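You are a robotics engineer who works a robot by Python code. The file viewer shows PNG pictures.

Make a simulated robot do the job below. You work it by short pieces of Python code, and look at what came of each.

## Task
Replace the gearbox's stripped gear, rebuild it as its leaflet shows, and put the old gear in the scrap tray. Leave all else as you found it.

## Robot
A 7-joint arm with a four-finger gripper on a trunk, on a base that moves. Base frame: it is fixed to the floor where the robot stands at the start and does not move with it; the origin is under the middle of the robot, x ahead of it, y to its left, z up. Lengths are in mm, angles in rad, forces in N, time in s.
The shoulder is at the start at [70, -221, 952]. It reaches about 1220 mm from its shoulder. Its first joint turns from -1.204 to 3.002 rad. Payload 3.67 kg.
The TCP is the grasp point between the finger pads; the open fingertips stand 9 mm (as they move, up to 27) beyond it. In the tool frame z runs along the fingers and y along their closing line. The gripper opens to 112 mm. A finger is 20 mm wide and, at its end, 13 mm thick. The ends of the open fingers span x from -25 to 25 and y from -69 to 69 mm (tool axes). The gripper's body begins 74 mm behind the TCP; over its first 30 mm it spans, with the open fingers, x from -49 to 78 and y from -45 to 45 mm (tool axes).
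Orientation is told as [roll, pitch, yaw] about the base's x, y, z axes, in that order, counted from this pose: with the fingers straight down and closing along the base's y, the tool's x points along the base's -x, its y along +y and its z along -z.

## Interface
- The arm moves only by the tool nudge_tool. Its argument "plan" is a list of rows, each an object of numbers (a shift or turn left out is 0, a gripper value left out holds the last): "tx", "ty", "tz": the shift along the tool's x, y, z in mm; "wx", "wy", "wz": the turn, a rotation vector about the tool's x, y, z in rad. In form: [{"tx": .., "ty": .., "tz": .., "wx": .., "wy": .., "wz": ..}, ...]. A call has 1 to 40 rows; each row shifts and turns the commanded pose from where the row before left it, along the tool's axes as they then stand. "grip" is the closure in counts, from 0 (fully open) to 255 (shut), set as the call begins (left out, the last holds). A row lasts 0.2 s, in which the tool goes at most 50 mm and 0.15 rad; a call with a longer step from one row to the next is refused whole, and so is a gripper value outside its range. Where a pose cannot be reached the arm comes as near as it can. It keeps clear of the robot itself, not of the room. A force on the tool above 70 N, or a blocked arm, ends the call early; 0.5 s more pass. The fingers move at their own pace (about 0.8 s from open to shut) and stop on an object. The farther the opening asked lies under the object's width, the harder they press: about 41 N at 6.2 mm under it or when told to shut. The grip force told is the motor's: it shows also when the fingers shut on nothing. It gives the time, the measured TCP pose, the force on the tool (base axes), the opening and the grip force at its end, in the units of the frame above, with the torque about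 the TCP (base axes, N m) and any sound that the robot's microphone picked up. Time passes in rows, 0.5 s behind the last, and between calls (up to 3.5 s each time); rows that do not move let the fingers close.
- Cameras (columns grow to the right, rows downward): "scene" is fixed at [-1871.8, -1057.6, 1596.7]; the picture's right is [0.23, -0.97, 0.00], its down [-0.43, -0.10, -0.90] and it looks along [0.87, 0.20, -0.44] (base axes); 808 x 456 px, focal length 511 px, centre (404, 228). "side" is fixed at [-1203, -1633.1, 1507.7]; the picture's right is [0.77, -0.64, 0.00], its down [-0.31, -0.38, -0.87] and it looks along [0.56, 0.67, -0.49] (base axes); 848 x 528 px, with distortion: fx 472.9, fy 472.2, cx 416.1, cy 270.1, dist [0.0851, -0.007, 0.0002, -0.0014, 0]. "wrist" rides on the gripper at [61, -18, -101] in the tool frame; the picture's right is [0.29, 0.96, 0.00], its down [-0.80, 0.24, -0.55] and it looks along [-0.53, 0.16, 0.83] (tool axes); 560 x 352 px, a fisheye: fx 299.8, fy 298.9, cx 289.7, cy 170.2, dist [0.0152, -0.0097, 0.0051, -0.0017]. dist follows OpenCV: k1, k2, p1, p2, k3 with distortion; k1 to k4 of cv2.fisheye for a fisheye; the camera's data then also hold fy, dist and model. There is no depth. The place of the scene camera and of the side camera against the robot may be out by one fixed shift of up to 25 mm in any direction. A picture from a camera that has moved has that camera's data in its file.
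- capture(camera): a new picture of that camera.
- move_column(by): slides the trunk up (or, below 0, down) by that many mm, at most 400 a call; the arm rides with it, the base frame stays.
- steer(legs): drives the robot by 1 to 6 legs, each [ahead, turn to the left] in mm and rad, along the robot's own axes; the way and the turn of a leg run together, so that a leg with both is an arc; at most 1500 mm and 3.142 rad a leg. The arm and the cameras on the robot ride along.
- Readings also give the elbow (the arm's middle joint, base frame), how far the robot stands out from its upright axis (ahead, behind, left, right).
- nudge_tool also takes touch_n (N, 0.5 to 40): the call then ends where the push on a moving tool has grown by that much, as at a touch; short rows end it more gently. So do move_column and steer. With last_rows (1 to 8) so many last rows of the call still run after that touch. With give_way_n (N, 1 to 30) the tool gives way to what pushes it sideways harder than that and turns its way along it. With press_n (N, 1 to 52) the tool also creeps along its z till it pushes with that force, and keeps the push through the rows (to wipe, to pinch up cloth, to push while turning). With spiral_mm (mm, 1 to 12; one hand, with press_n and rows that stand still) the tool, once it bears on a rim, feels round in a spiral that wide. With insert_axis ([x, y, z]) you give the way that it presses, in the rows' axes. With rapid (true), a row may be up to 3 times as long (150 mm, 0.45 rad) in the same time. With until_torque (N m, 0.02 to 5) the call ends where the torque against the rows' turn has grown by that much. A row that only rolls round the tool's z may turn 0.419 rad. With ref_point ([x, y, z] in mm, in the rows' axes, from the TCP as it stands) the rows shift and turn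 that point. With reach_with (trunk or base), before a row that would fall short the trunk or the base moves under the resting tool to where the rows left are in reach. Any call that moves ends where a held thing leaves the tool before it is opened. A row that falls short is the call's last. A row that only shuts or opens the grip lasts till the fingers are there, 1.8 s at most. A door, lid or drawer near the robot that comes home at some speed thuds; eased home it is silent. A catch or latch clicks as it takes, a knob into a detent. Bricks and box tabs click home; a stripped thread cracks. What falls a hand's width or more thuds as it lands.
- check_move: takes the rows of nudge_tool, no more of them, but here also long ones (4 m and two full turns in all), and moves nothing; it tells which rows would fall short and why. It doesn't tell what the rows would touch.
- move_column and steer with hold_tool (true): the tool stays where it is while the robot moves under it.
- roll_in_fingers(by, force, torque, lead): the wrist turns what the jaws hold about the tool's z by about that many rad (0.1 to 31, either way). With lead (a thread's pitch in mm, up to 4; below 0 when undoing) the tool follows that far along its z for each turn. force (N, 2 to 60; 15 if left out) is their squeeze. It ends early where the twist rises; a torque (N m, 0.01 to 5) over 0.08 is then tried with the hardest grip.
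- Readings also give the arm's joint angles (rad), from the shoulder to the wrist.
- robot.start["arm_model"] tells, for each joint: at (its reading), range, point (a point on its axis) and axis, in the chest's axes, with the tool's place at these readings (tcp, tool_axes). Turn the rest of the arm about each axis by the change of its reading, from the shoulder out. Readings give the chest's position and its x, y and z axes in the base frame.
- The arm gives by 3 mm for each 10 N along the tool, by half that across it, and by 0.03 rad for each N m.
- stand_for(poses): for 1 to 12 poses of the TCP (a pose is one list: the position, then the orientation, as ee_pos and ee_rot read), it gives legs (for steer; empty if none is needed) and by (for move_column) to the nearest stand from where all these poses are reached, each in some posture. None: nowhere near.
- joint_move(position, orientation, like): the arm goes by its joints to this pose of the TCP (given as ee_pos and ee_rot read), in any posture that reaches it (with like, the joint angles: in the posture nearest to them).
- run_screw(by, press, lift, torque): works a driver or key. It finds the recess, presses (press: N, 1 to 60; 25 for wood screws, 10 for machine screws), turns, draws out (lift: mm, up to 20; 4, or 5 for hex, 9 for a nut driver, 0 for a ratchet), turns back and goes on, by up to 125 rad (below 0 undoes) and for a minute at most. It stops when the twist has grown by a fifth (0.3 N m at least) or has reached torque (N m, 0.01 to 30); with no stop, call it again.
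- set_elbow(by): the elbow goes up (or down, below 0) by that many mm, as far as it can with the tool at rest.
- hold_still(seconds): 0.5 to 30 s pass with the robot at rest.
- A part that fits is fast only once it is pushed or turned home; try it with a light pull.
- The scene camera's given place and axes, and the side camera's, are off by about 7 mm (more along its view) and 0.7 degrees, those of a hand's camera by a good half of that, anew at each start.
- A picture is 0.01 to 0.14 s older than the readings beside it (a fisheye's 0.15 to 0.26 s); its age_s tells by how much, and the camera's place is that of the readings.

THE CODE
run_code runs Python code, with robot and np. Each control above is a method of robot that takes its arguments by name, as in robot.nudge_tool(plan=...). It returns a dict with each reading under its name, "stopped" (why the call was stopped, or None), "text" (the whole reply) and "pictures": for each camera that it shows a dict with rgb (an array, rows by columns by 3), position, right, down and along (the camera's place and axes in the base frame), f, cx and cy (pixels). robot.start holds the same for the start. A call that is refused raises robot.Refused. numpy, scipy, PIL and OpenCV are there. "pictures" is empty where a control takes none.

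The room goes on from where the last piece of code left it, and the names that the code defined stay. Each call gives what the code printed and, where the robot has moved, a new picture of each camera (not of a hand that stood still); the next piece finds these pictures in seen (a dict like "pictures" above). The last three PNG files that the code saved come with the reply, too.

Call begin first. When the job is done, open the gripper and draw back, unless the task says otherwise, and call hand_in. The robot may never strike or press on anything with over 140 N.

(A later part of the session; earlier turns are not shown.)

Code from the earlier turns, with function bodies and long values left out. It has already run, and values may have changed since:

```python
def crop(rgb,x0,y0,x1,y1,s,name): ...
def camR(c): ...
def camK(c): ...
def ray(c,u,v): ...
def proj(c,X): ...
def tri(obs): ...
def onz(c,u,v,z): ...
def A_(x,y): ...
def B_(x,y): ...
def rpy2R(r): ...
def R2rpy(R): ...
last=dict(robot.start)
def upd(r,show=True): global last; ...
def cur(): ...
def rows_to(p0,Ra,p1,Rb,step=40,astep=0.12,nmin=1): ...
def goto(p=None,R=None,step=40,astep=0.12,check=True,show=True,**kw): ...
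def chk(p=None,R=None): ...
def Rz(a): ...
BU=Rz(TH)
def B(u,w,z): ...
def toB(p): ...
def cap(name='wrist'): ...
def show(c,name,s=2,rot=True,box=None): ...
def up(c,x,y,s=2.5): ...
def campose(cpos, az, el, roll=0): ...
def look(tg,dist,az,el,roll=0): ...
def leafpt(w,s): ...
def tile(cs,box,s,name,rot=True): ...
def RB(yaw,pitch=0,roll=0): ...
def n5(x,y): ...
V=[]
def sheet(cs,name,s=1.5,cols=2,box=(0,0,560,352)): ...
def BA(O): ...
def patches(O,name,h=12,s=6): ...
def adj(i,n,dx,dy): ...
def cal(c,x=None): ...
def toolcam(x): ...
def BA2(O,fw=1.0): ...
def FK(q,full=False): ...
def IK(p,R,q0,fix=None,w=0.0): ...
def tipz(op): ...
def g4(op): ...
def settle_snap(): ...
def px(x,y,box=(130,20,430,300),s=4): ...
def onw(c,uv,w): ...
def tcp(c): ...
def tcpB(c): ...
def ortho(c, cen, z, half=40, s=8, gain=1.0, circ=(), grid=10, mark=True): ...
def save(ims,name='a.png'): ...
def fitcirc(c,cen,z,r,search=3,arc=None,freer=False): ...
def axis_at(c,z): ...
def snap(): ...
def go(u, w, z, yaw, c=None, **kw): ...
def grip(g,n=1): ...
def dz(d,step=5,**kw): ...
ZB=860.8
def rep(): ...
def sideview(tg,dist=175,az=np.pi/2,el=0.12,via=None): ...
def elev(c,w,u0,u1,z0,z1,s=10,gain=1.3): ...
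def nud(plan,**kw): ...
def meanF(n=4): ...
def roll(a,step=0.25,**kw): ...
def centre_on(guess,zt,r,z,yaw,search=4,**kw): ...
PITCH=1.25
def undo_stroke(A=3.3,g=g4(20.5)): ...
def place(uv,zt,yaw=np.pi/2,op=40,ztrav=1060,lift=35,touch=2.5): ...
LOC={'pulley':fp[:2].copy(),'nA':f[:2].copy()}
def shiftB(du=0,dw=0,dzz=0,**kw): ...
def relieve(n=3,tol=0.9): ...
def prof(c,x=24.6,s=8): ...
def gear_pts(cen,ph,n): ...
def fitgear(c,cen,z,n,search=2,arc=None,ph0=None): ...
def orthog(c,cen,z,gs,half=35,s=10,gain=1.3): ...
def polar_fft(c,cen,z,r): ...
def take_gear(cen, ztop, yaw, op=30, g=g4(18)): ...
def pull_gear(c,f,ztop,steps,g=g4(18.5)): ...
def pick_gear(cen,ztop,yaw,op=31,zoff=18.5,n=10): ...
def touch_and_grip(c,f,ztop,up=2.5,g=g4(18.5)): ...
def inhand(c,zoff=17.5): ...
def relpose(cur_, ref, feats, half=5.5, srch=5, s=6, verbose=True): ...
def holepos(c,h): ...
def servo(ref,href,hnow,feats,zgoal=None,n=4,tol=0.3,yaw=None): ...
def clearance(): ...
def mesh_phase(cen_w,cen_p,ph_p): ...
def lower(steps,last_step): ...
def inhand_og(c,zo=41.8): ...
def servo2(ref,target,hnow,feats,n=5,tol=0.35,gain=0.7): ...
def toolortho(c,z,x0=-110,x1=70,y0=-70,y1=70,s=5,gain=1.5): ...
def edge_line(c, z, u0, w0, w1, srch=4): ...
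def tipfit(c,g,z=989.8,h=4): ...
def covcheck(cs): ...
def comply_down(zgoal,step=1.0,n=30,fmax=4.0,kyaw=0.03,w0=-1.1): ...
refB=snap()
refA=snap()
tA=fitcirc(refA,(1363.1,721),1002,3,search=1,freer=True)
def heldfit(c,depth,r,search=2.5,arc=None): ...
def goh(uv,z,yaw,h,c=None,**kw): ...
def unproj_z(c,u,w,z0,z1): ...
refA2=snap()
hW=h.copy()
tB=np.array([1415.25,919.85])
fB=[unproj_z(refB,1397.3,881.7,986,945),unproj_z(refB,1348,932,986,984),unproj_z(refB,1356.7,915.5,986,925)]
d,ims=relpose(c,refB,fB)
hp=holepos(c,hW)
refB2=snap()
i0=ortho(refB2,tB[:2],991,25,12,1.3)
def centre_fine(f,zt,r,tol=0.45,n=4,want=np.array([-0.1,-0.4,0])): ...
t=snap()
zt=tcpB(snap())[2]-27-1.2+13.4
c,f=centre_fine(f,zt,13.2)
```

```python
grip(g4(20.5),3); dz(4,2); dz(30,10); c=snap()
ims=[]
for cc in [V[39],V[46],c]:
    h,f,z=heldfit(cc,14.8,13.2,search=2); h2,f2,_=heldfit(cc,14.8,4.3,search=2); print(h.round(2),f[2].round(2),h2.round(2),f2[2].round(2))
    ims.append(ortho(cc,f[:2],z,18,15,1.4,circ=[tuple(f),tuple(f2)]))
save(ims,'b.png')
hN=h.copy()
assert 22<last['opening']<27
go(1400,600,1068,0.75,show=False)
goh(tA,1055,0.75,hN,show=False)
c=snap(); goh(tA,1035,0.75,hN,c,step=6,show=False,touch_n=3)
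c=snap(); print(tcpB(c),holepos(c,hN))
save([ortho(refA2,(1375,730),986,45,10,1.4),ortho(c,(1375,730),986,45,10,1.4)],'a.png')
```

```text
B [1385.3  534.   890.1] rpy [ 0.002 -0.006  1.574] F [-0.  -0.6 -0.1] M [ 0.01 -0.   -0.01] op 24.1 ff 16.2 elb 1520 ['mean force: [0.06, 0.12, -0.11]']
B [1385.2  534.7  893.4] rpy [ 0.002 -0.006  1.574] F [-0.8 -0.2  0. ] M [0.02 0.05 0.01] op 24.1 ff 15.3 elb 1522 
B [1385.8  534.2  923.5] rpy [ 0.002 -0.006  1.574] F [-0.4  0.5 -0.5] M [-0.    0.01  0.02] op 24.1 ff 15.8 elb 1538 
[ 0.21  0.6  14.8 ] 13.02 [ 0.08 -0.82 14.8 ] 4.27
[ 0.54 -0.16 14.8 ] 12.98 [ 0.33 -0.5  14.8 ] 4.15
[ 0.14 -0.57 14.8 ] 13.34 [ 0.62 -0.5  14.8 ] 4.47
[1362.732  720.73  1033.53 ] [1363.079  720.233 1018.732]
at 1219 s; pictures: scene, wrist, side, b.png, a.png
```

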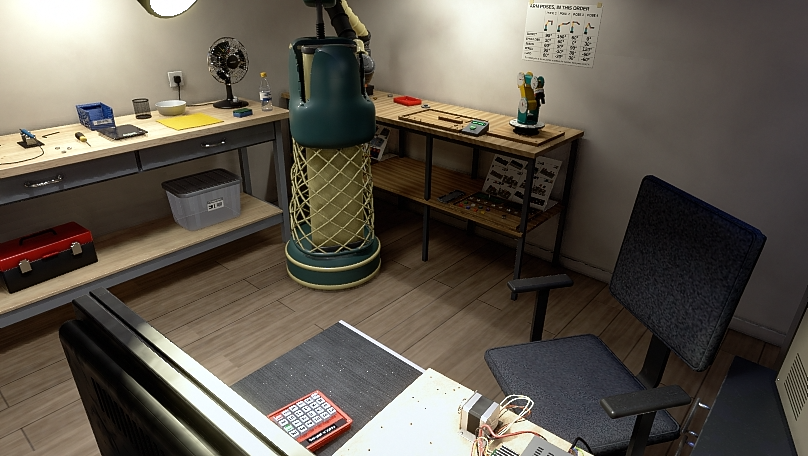

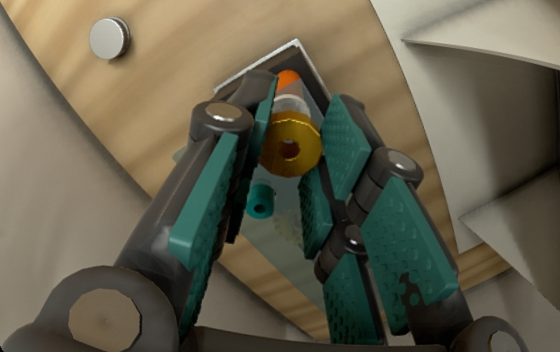

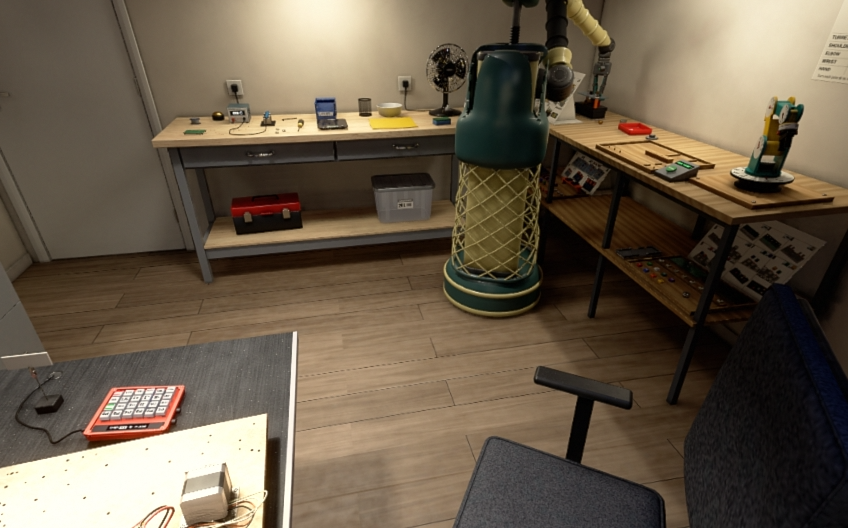

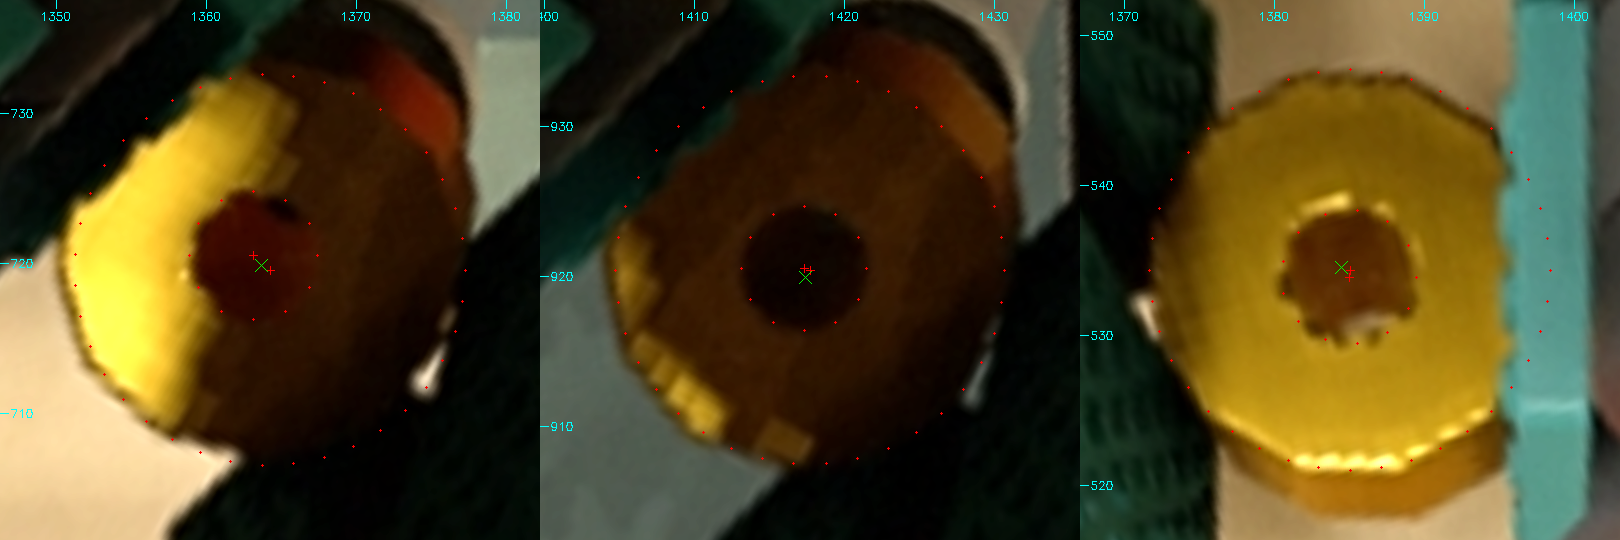

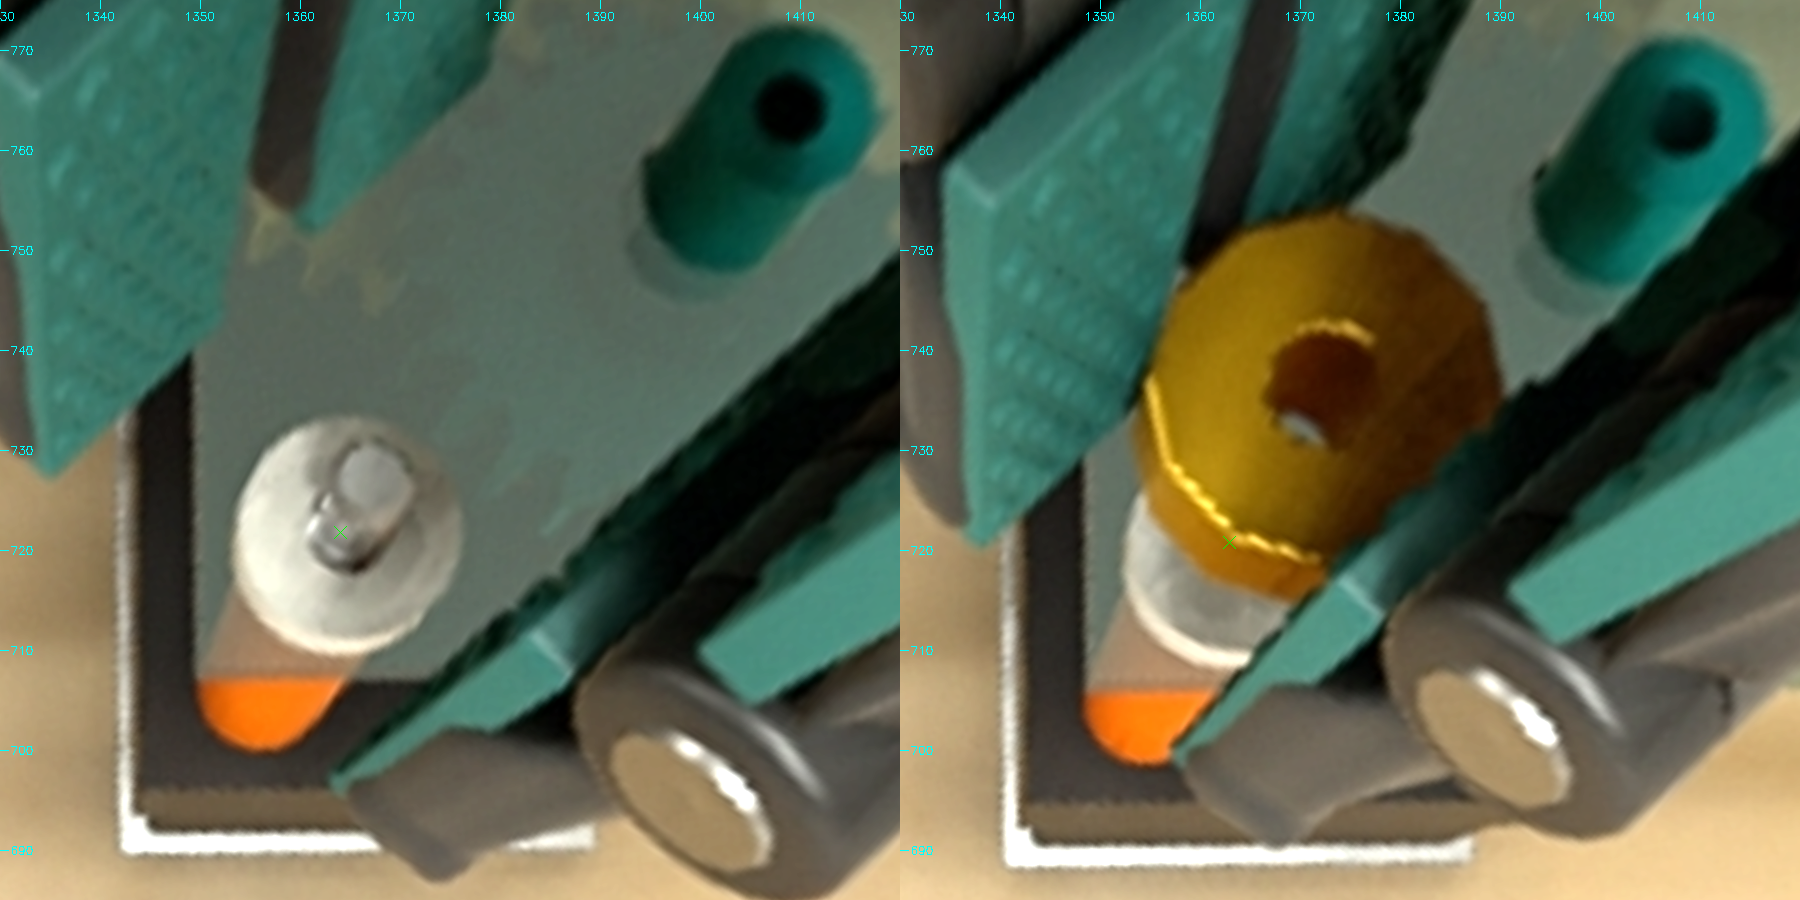

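```python
tA2=fitcirc(refA2,(1363.8,720.7),1002,3,search=1.5,freer=True); print(tA2)
fA3=[unproj_z(refA2,1409,764,986,999),unproj_z(refA2,1344,691,986,863),unproj_z(refA2,1395,757,986,990),unproj_z(refA2,1355,705,986,975)]
d,_=relpose(refA2,refA,fA3); print(tA[:2]+d[:2])
tAm=(tA2[:2]+tA[:2]+d[:2])/2
c,ims=servo2(refA2,[tAm[0],tAm[1],1019],hN,fA3,n=5)
save([ortho(refA2,tAm,1002,10,25,1.3,circ=[(*tAm,3)])],'b.png')
dz(-10,0.7,touch_n=1.8); c=snap(); print(meanF())
d,ims=relpose(c,refA2,fA3); hp=holepos(c,hN); print(hp,tAm+d[:2]-hp[:2])
```

```text
[1363.447  720.66     2.791]
  feat (1402, 755, 999) -0.26 -0.45 ncc 0.71
  feat (1352, 709, 863) 0.64 -0.02 ncc 0.98
  feat (1393, 755, 990) 0.28 -0.28 ncc 0.99
  feat (1357, 708, 975) -0.15 -0.1 ncc 1.0
  d [ 0.34  0.1  -0.73] res [ 0.21  0.05 -0.34  0.01 -0.25 -0.08  0.38  0.02 -0.15]
[1363.485  720.965]
  feat (1402, 755, 999) -1.02 -1.5 ncc 0.94
  feat (1352, 709, 863) -0.81 -1.37 ncc 0.99
  feat (1393, 755, 990) -0.89 -1.55 ncc 0.99
  feat (1357, 708, 975) -1.67 -1.29 ncc 0.94
  d [-1.09 -1.41 -0.04] res [-0.09  0.06 -0.28 -0.04 -0.21  0.12  0.58 -0.13 -0.01]
err [-0.75 -0.75  0.22] d [-1.09 -1.41 -0.04] tcp [1362.8  720.6 1033.5] rpy [-0.002 -0.004  0.755]
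err [-0.33  0.06 -0.42] d [-1.3  -0.29  0.51] tcp [1362.1  720.9 1034.7] rpy [-0.001 -0.005  0.756]
B [1361.5  719.6 1029.6] rpy [-0.002 -0.005  0.756] F [0.5 0.1 1. ] M [-0.01 -0.06  0.02] op 24.1 ff 15.4 elb 1499 ['stopped in row 10: the force on the tool changed by as much as was asked']
[-0.026 -0.118 -0.56 ]
  feat (1402, 755, 999) -1.5 0.29 ncc 0.92
  feat (1352, 709, 863) -1.49 0.45 ncc 0.98
  feat (1393, 755, 990) -1.66 -0.15 ncc 0.99
  feat (1357, 708, 975) -2.88 0.3 ncc 0.92
  d [-1.92  0.17  0.11] res [-0.36 -0.04 -0.42 -0.26 -0.21  0.4   0.98 -0.1   0.02]
[1361.492  720.79  1013.746] [0.054 0.191]
at 1225 s; pictures: scene, wrist, side, b.png
```

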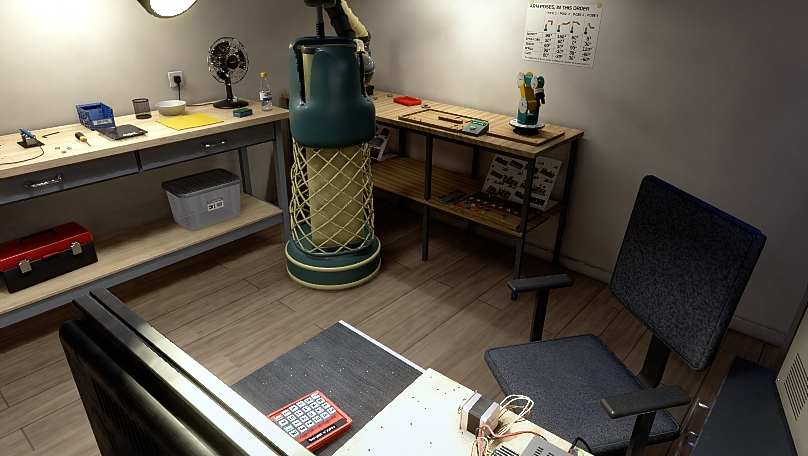

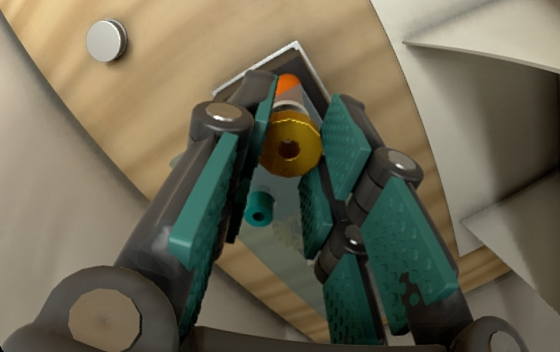

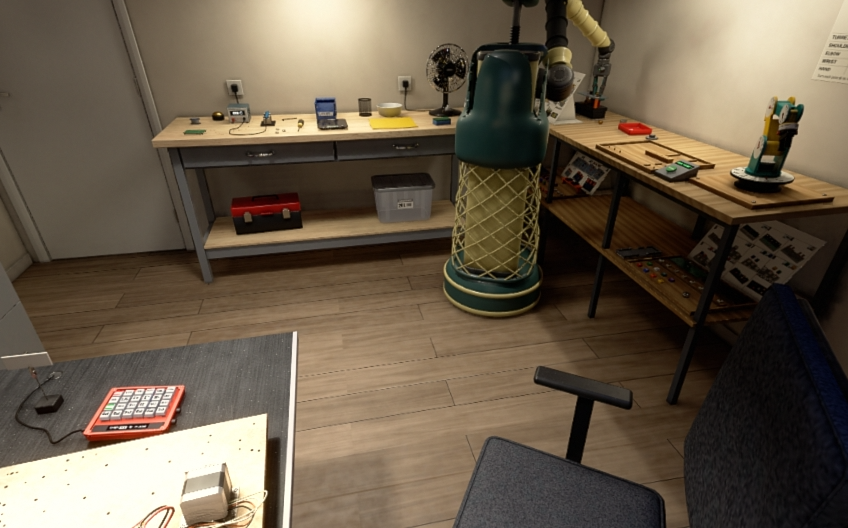

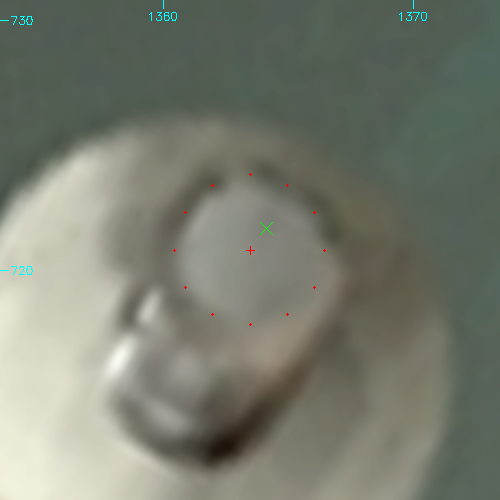

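```python
comply_down(1021,step=0.7,n=14,fmax=2.6,w0=-0.55)
c=snap(); d,ims=relpose(c,refA2,fA3[:3]); hp=holepos(c,hN); print(hp,tAm+d[:2]-hp[:2]); print(heldfit(c,14.8,13.2)[0])
```

```text
0 z 1029.1 F [-0.2 -0.1 -0.1] M [ 0.01  0.   -0.02]
1 z 1029.1 F [-0.1  0.  -0.1] M [-0.01 -0.03 -0.02]
2 z 1028.3 F [ 0.3  0.2 -0.3] M [-0.01  0.03 -0.02]
3 z 1027.2 F [-0.1 -0.1 -0.4] M [-0.01  0.03  0.  ]
4 z 1025.7 F [ 0.1 -0.5 -0.6] M [-0.03 -0.01  0.03]
5 z 1025.7 F [ 0.1 -0.2 -0.4] M [-0.    0.01  0.  ]
6 z 1024.4 F [-1.9 -0.3 -1.9] M [-0.02  0.04  0.01]
7 z 1024.3 F [0.9 2.2 0.8] M [-0.    0.02  0.02]
8 z 1024.3 F [ 0.8 -1.3  1.2] M [-0.02 -0.02 -0.03]
9 z 1024.3 F [-0.4 -1.3  3.1] M [-0.03  0.02 -0.02]
  feat (1402, 755, 999) -1.86 -1.7 ncc 0.95
  feat (1352, 709, 863) -1.03 -1.01 ncc 0.97
  feat (1393, 755, 990) -1.87 -2.1 ncc 0.99
  d [-1.02 -0.84 -1.39] res [-0.04 -0.22 -0.1  -0.06  0.14  0.27 -0.28]
[1362.454  719.738 1008.206] [-0.01   0.237]
[ 0.395 -0.468 14.799]
at 1238 s; pictures: scene, wrist, side
```

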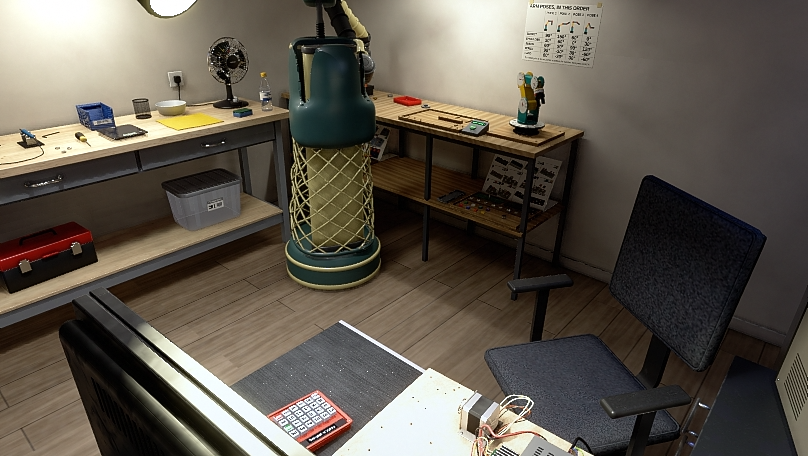

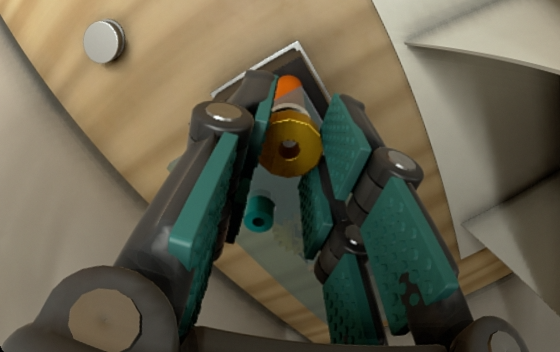

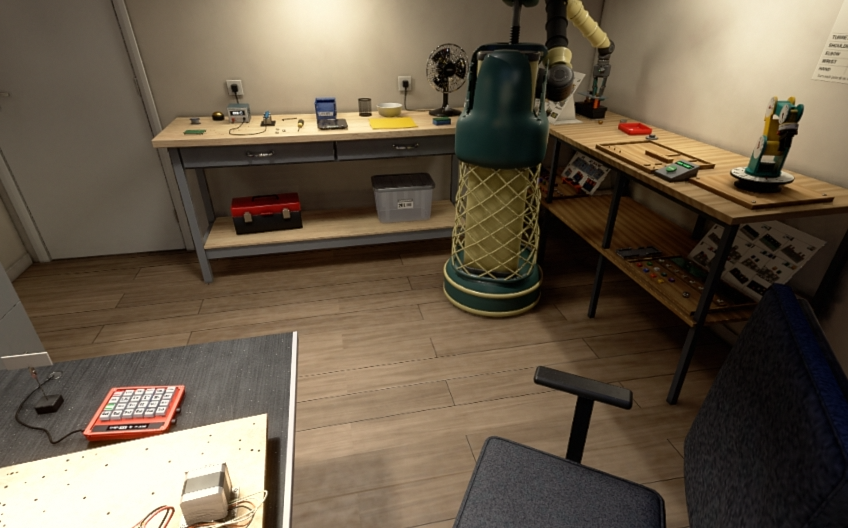

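```python
print(last['joint angles']); am=robot.start['arm_model']
print([j['range'] for j in am['joints']] if isinstance(am,dict) and 'joints' in am else am)
print(V[37]['q'],V[39]['q'],V[45]['q'],V[46]['q'])
print(robot.check_move(plan=[{'wz':0.3}]*5)['text'])
```

```text
[2.361, -0.182, -0.658, 1.714, 0.707, -0.956, -0.515]
{'at': [2.96008, 0.01117, 0.35849, 1.71514, -0.07732, -1.26083, 0.37507], 'range': [[-1.15192, 2.96706], [-0.40143, 2.56563], [-2.56563, 2.56563], [0.03491, 2.51327], [-2.86234, 2.86234], [-2.00713, 2.00713], [-3.00197, 3.00197]], 'point': [[69.9, -136.0, 0.1], [69.9, -221.3, 0.1], [98.0, -223.0, 153.6], [197.4, -214.1, 505.5], [344.9, -159.1, 493.4], [634.2, -45.3, 393.9], [634.2, -45.3, 338.9]], 'axis': [[0.0, -1.0, 0.0002], [0.9836, 0.0, -0.1805], [0.1804, -0.0109, 0.9835], [-0.3433, 0.9364, 0.0734], [0.8862, 0.3488, -0.305], [0.3663, -0.9305, 0.0002], [0.0001, -0.0002, -1.0]], 'slides': [False, False, False, False, False, False, False], 'tcp': [634.2, -45.3, 172.4], 'tool_axes': [[-1.0, 0.0001, -0.0001], [0.0001, 1.0, -0.0002], [0.0001, -0.0002, -1.0]]}
[2.428, 0.908, 0.531, 1.714, -1.107, -1.236, 0.963] [2.231, 1.044, 0.874, 1.712, -1.274, -1.424, -2.267] [2.059, 0.579, 0.731, 1.082, -0.934, -1.33, 0.74] [2.03, 0.616, 0.846, 1.079, -1.026, -1.384, -2.532]
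every row is in reach
at 1238 s; pictures: scene, wrist, side
```

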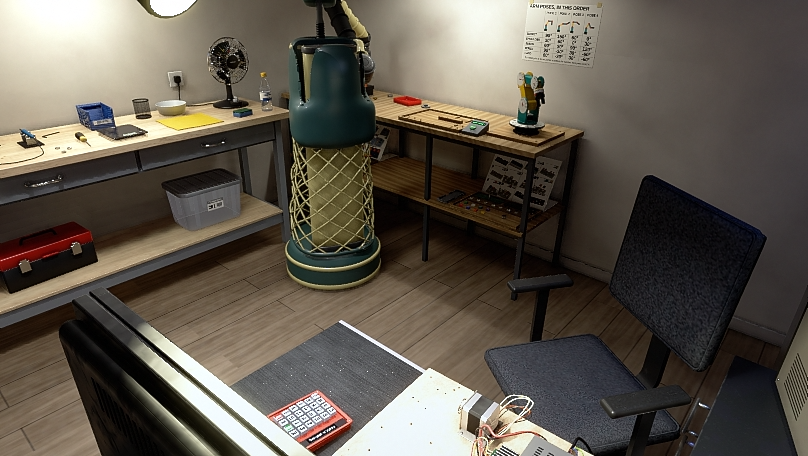

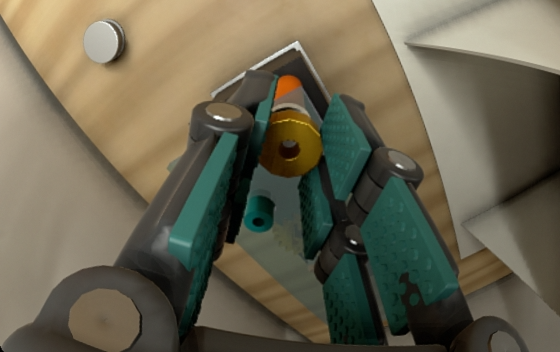

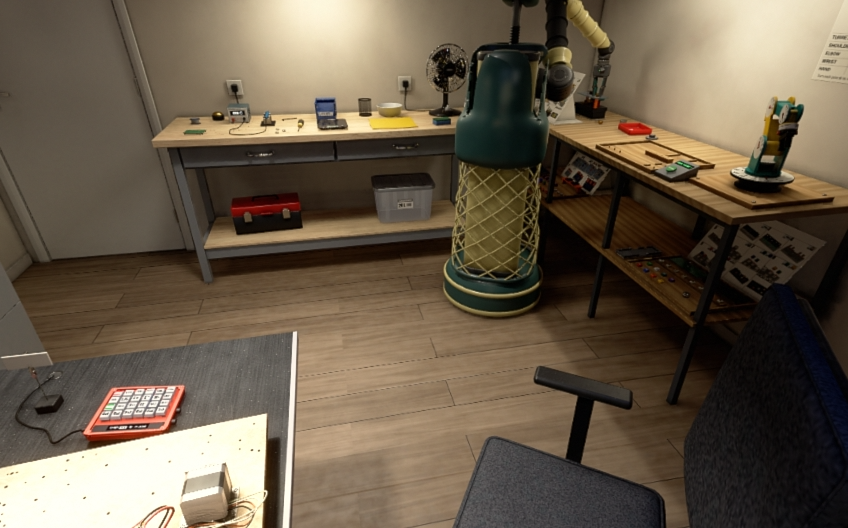

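```python
def yawnow():
    y=R2rpy(BU.T@cur()[1])[2]; return y+2*np.pi if y<-1.5 else y
def meanFM(n=4):
    r=nud([{}]*n); return toB(r['mean force']),toB(r['moment'])
def turn_cw(A,tq=0.12,step=0.2):
    n=int(np.ceil(A/step)); y0=yawnow()
    nud([{'wz':A/n,'tz':PITCH*A/2/np.pi/n}]*n,until_torque=tq); st=last['stopped']; M0=toB(last['moment'])[2]
    ex=[l for l in last['text'].split('\n') if 'sound' in l.lower() or 'click' in l.lower() or 'crack' in l.lower()]
    F,M=meanFM(); y1=yawnow()
    print('turned',round(y0-y1,2),'F',F.round(1),'Mz',round(M0,2),M[2].round(2),'z',last['ee_pos'][2],'op',last['opening'],'q7',last['joint angles'][6],st or '',ex or '')
    return y0-y1,st,F
def back_to(yhi,op=36):
    nud([{}]*2,grip=g4(op)); roll(-(yhi-yawnow()),0.4)
def regrip(g=g4(20.5)):
    nud([{}]*2,grip=g); F=meanF(); print(' grip F',F.round(1),'op',last['opening']); return F
print(PITCH)
TOT=0
a,st,F=turn_cw(0.524); TOT+=a
back_to(2.844); regrip(); a,st,F=turn_cw(2.618); TOT+=a
nud([{'tz':-1.2}]); print('pull',meanF()); nud([{'tz':1.2}]); print(meanF())
c=snap(); print(tcpB(c),clearance())
```

```text
1.25
turned 0.52 F [1.3 1.2 3.2] Mz 0.01 -0.05 z 1024.1 op 24.1 q7 -0.04  
 grip F [-2.  -0.5  0.1] op 24.8
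turned 2.62 F [ 2.8 -0.5 -0.2] Mz -0.02 -0.03 z 1022.5 op 24.1 q7 -0.028  
pull [1.172 1.122 0.12 ]
[-1.921 -0.085 -0.11 ]
[1362.46   720.919 1021.908] 142
at 1252 s; pictures: scene, wrist, side
```

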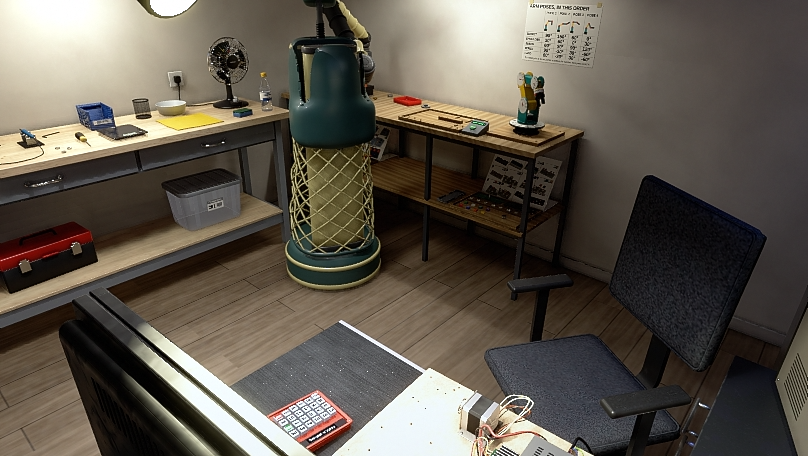

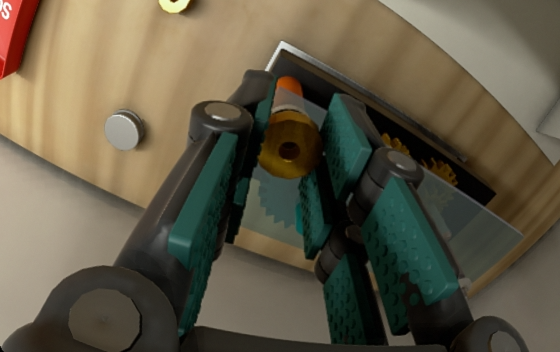

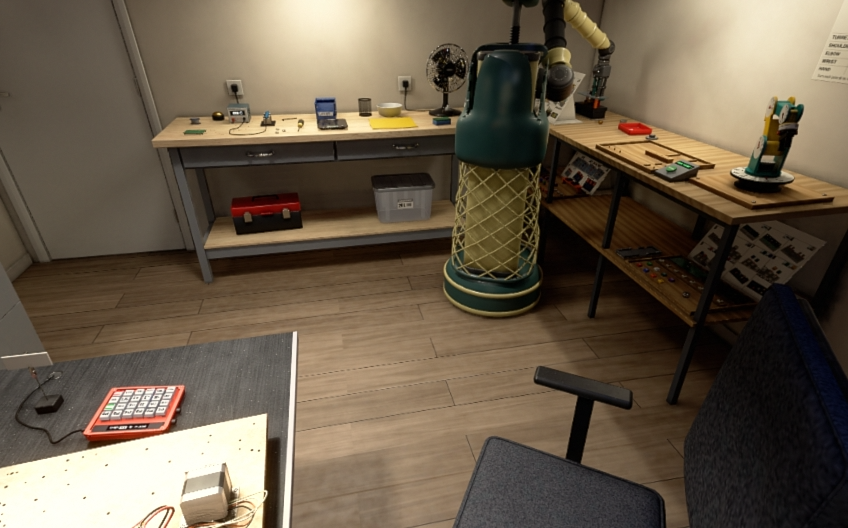

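```python
for i in range(2):
    back_to(2.844); F=regrip(); a,st,F=turn_cw(2.618); TOT+=a
    if st or np.hypot(*F[:2])>4: break
up=0
while up<2.9:
    nud([{'tz':-0.75}]); up+=0.75; F=meanF(); print('pull',up,F.round(1),last['ee_pos'][2])
    if F[2]<-2: break
nud([{'tz':up}]); print(meanF(),TOT)
```

```text
grip F [-1.7  0.2  0.6] op 25.0
turned 2.62 F [1.1 1.9 0.8] Mz 0.02 -0.01 z 1022.6 op 25.0 q7 -0.044  
 grip F [2.4 0.9 1.3] op 24.0
turned 2.62 F [-1.8 -1.7 -0. ] Mz 0.03 0.02 z 1023.1 op 24.0 q7 -0.045  
pull 0.75 [-2.3 -1.  -0.3] 1023.1
pull 1.5 [-2.2 -0.8 -2.2] 1023.2
[-1.998 -3.298 -0.2  ] 8.38
at 1272 s; pictures: scene, wrist, side
```

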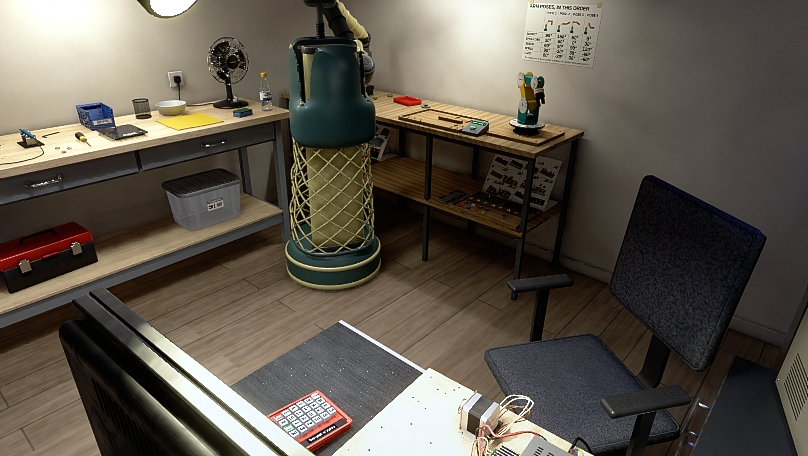

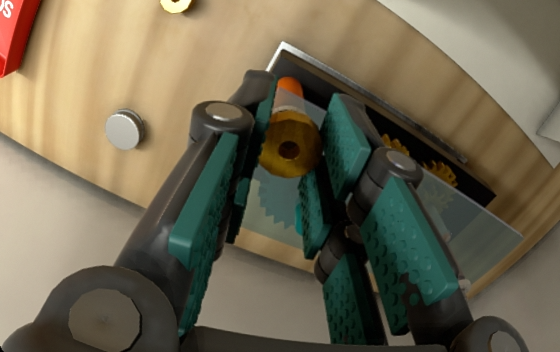

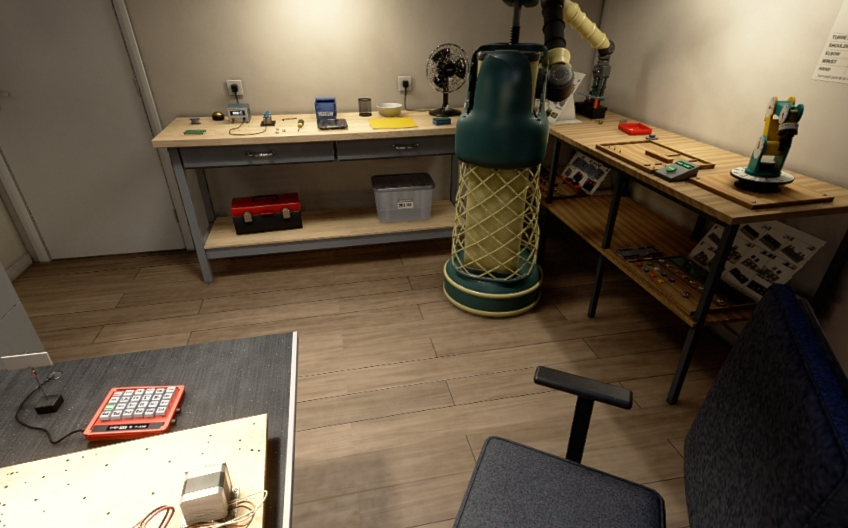

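```python
for i in range(9):
    back_to(2.844); F=regrip()
    if np.hypot(*F[:2])>3.3: shiftB(*(F[:2]/8))
    a,st,F=turn_cw(2.618,tq=0.1); TOT+=a
    if st or np.hypot(*F[:2])>4.5: break
print(TOT); print(last['text'])
```

```text
grip F [-1.9 -0.8 -0.1] op 24.2
turned 2.62 F [-1.8 -2.4  0.1] Mz 0.05 -0.01 z 1022.2 op 24.2 q7 -0.045  
 grip F [ 0.6 -2.8  0. ] op 24.6
turned 2.62 F [-1.7 -0.8  0.4] Mz -0.01 -0.02 z 1023.2 op 24.6 q7 -0.052  
 grip F [-2.3 -0.2  0.2] op 24.1
turned 2.62 F [ 0.3 -4.2 -0.2] Mz 0.02 0.0 z 1023.3 op 24.1 q7 -0.047  
 grip F [-2.5 -0.2  0.4] op 24.3
turned 2.62 F [-1.9 -1.1 -0.3] Mz 0.03 -0.02 z 1023.2 op 24.3 q7 -0.054  
 grip F [ 3.3 -0.8  1.5] op 26.0
turned 2.61 F [-5.2 -3.7  0.2] Mz 0.0 0.02 z 1022.7 op 26.0 q7 -0.054  
21.470000000000002
time_s: 1316.0
ee_pos: [1538.5, -32.9, 1022.7]
ee_rot: [0.006, 0.009, -0.283]
force: [-5.9, -0.8, 0.6]
mean force: [-6.39, -0.71, 0.18]
moment: [-0.02, 0.13, 0.02]
opening: 26.0
finger_force: 24.5
joint angles: [2.314, -0.234, -0.735, 1.714, 0.81, -1.019, -0.054]
elbow: [1136.3, 77.4, 1477.2]
joints allow a turn about the tool's z of: [1.745, -4.363]
trunk travel left (down, up): [-600.0, 240.0]
robot x, y, heading: [682.0, -78.7, 0.595]
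stands out: [804.0, 280.0, 300.0, 513.0]
chest position: [679.2, -77.3, 1151.4]
chest axes: [[0.8291, 0.5591, 0.0002], [-0.5591, 0.8291, 0.0], [-0.0002, -0.0001, 1.0]]
at 1316 s; pictures: scene, wrist, side
```

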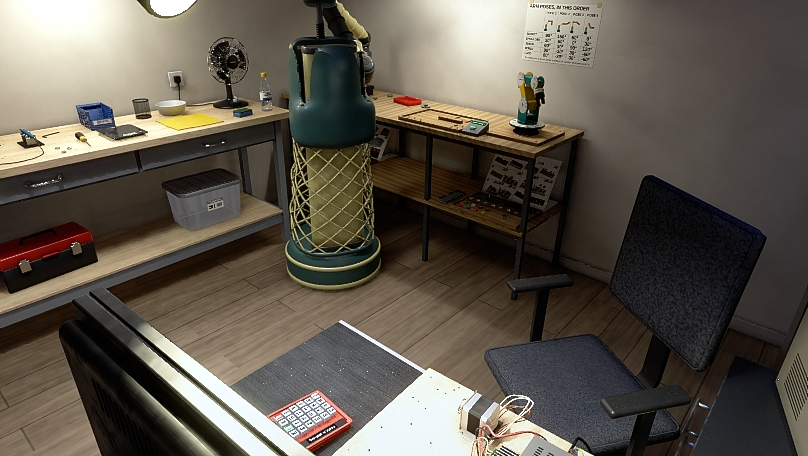

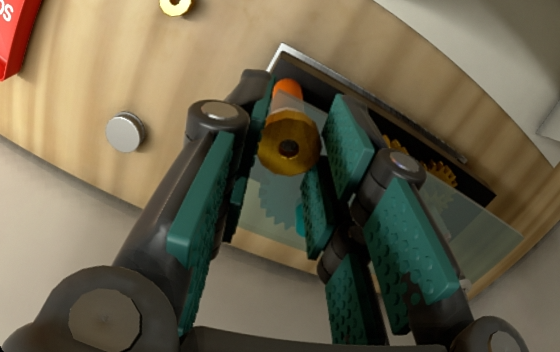

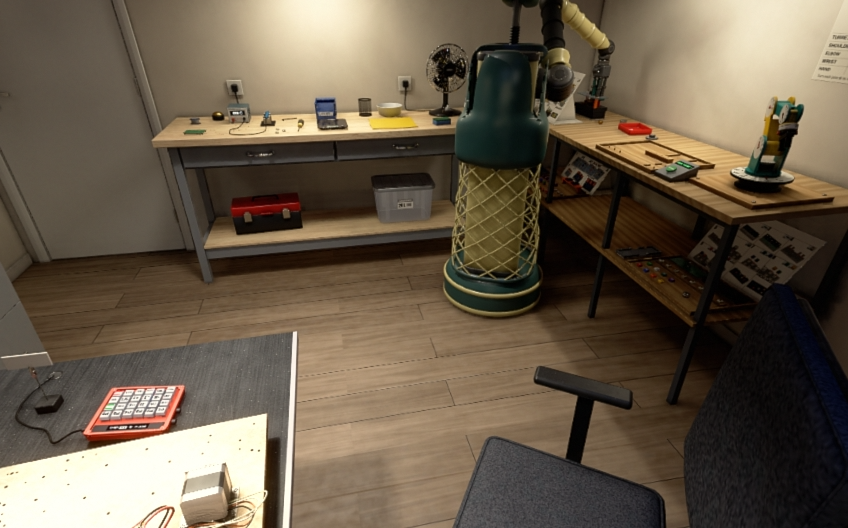

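```python
nud([{}]*2,grip=g4(36)); dz(-2,1,touch_n=3)
def nut_off(c,r=13.3):
    # depth from the apparent size of the nut's top
    p,R=tcp(c); dep=16.5
    h,f,z=heldfit(c,dep,r,search=2.5); h2,f2,_=heldfit(c,dep,4.25,search=2.5)
    print('outer',h.round(2),f[2].round(2),'hole',h2.round(2),f2[2].round(2),tcpB(c).round(1))
    return ortho(c,f[:2],z,20,12,1.5,circ=[tuple(f),tuple(f2)])
c0=snap(); i0=nut_off(c0)
roll(-(1.5-yawnow()),0.4); c1=snap(); i1=nut_off(c1)
roll(-(2.844-yawnow()),0.4); c2=snap(); i2=nut_off(c2)
i3=nut_off(V[37])
save([i0,i1,i2,i3],'a.png')
```

```text
B [1363.1  720.9 1021.3] rpy [0.005 0.009 0.225] F [ 0.2 -0.1  0. ] M [-0.02 -0.02  0.01] op 36.2 ff 0.0 elb 1485 
outer [ 1.45 -0.62 16.49] 13.5 hole [ 1.41 -0.59 16.5 ] 4.21 [1363.2  720.9 1021.9]
outer [ 0.2   1.13 16.5 ] 13.51 hole [ 0.34  1.14 16.5 ] 4.22 [1361.6  720.3 1021.2]
outer [-0.5  -0.27 16.5 ] 13.47 hole [-0.62 -0.22 16.5 ] 4.25 [1362.3  719.  1021.8]
outer [ 0.09 -0.1  16.5 ] 13.38 hole [ 0.01 -0.02 16.5 ] 4.22 [1362.5  720.9 1021.1]
at 1324 s; pictures: scene, wrist, side, a.png
```

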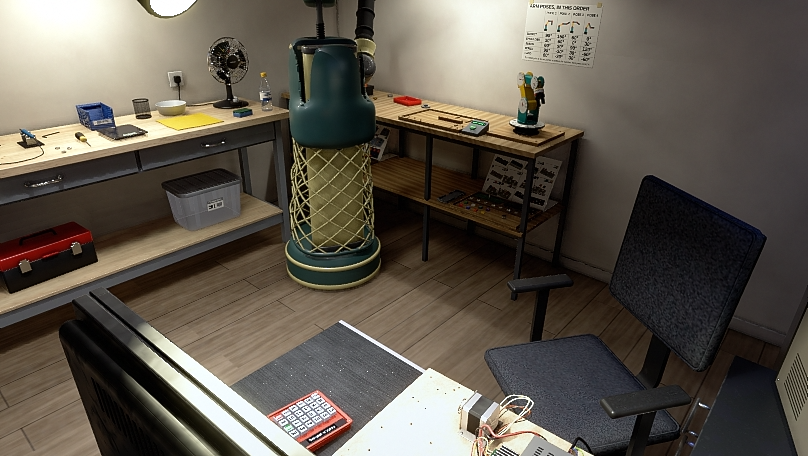

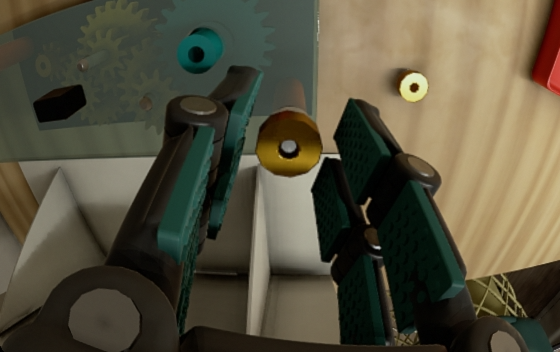

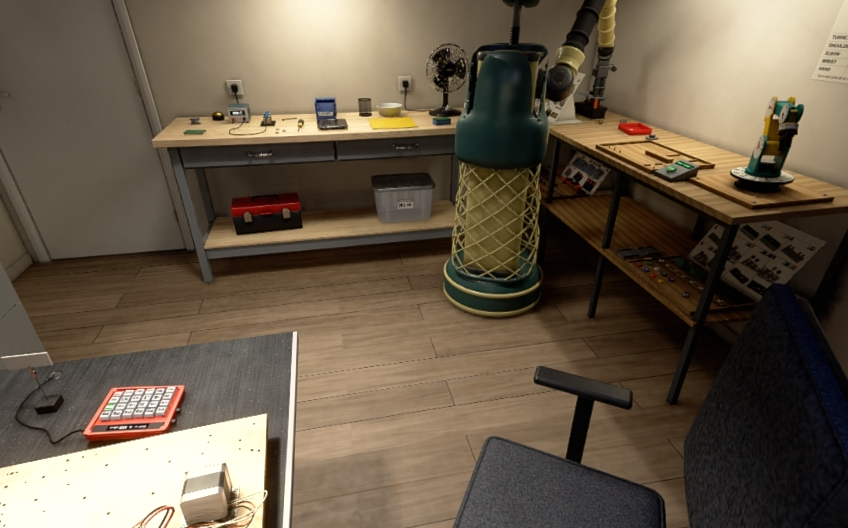

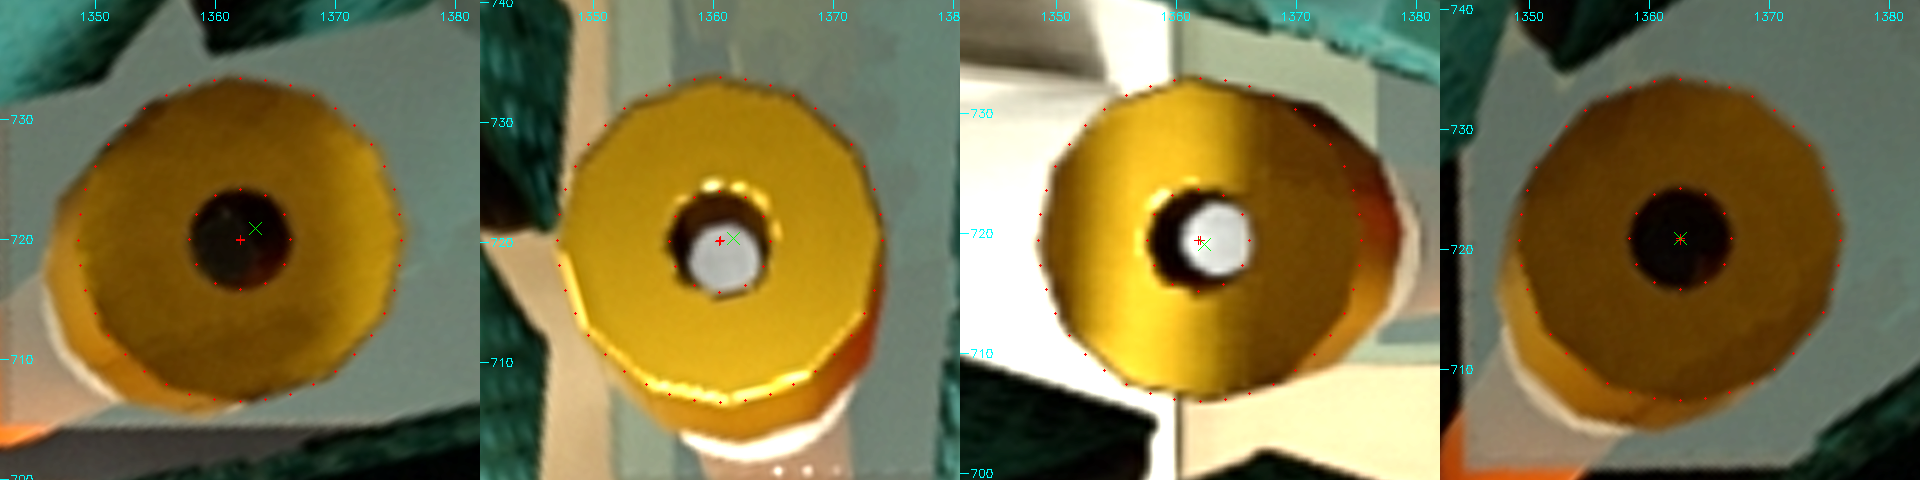

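```python
shiftB(-0.9,-0.25,-0.8); roll(0.05)
for i in range(4):
    F=regrip()
    if np.hypot(*F[:2])>3.5: shiftB(*(F[:2]/12))
    a,st,F=turn_cw(2.618,tq=0.1,step=0.15); TOT+=a
    if st or np.hypot(*F[:2])>4.5: break
    back_to(2.8)
print(TOT); print(last['text'])
```

```text
grip F [-1.3  0.4  0.7] op 24.1
turned 2.62 F [-1.9 -0.7 -0.2] Mz 0.09 0.05 z 1019.6 op 24.1 q7 0.021  
 grip F [0.9 2.4 1.3] op 24.0
turned 0.27 F [1.3 2.9 0.2] Mz -0.06 -0.01 z 1019.4 op 24.0 q7 -1.766 stopped in row 3: the torque grew by the amount asked; the commanded pose is now the measured one 
24.358
time_s: 1338.9
ee_pos: [1540.0, -33.4, 1019.4]
ee_rot: [-0.005, -0.004, 2.022]
force: [2.7, 2.5, -0.8]
mean force: [2.54, 1.91, 0.19]
moment: [-0.02, -0.04, -0.01]
opening: 24.0
finger_force: 15.2
joint angles: [2.539, 0.18, -0.271, 1.719, 0.019, -0.791, -1.766]
elbow: [1178.9, -129.8, 1550.3]
joints allow a turn about the tool's z of: [4.189, -1.92]
trunk travel left (down, up): [-599.0, 241.0]
robot x, y, heading: [682.0, -78.7, 0.595]
stands out: [803.0, 280.0, 300.0, 534.0]
chest position: [678.9, -77.7, 1151.2]
chest axes: [[0.8291, 0.5591, -0.0005], [-0.5591, 0.8291, 0.0004], [0.0006, -0.0001, 1.0]]
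at 1339 s; pictures: scene, wrist, side
```

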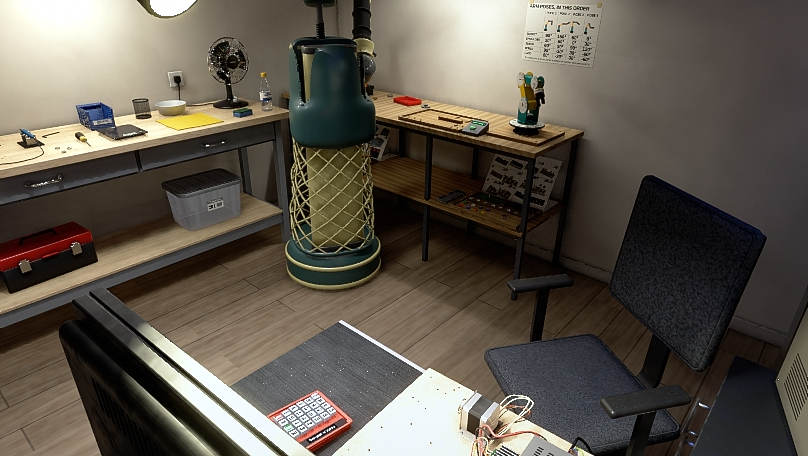

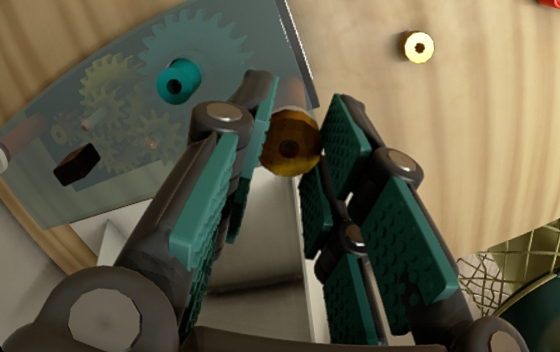

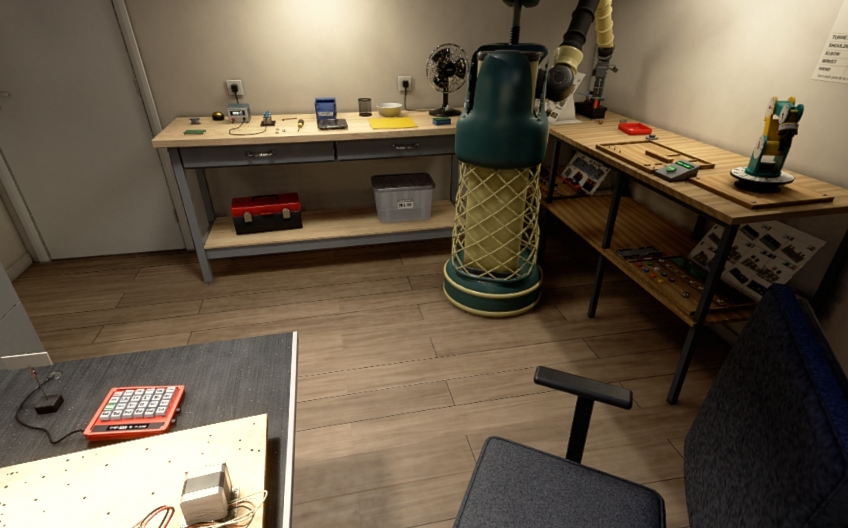

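```python
shiftB(0.2,0.5); nud([{}]*2,grip=255); print(meanF(),last['opening'])
def tighten(tmax=0.24,n=14,st=0.12):
    tot=0
    for i in range(n):
        nud([{'wz':st/2}]*2); Ms=[toB(last['moment'])[2]]; tx=last['text']
        for k in range(2):
            F,M=meanFM(2); Ms.append(M[2])
        tot+=st; print(round(tot,2),'yaw',round(yawnow(),3),'Mz',np.round(Ms,2),'F',F.round(1),'op',last['opening'],[l for l in tx.split('\n') if 'sound' in l.lower()])
        if np.mean(Ms)>tmax or np.hypot(*F[:2])>5: break
    return tot
ca=snap(); TOT+=tighten(n=8); cb=snap()
save([ortho(ca,(1380,760),986,70,6,1.2),ortho(cb,(1380,760),986,70,6,1.2)],'a.png')
```

```text
[-2.272  0.258 -0.26 ] 24.0
0.12 yaw 2.413 Mz [0.09 0.05 0.04] F [-2.   0.   1.1] op 24.0 []
0.24 yaw 2.291 Mz [0.14 0.05 0.03] F [-2.2  0.2  0.1] op 24.0 []
0.36 yaw 2.172 Mz [0.16 0.07 0.04] F [-0.3 -2.8 -0.2] op 24.0 []
0.48 yaw 2.049 Mz [0.13 0.07 0.06] F [-2.3 -0.5 -0.3] op 24.0 []
0.6 yaw 1.932 Mz [0.18 0.04 0.05] F [-2.  -0.7  0.2] op 24.0 []
0.72 yaw 1.815 Mz [0.19 0.06 0.08] F [-2.9 -0.5  0.2] op 24.0 []
0.84 yaw 1.689 Mz [0.22 0.08 0.07] F [-2.8 -0.9  0.5] op 24.0 []
0.96 yaw 1.573 Mz [0.16 0.11 0.1 ] F [-2.3 -0.7  0.4] op 24.0 []
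at 1357 s; pictures: scene, wrist, side, a.png
```

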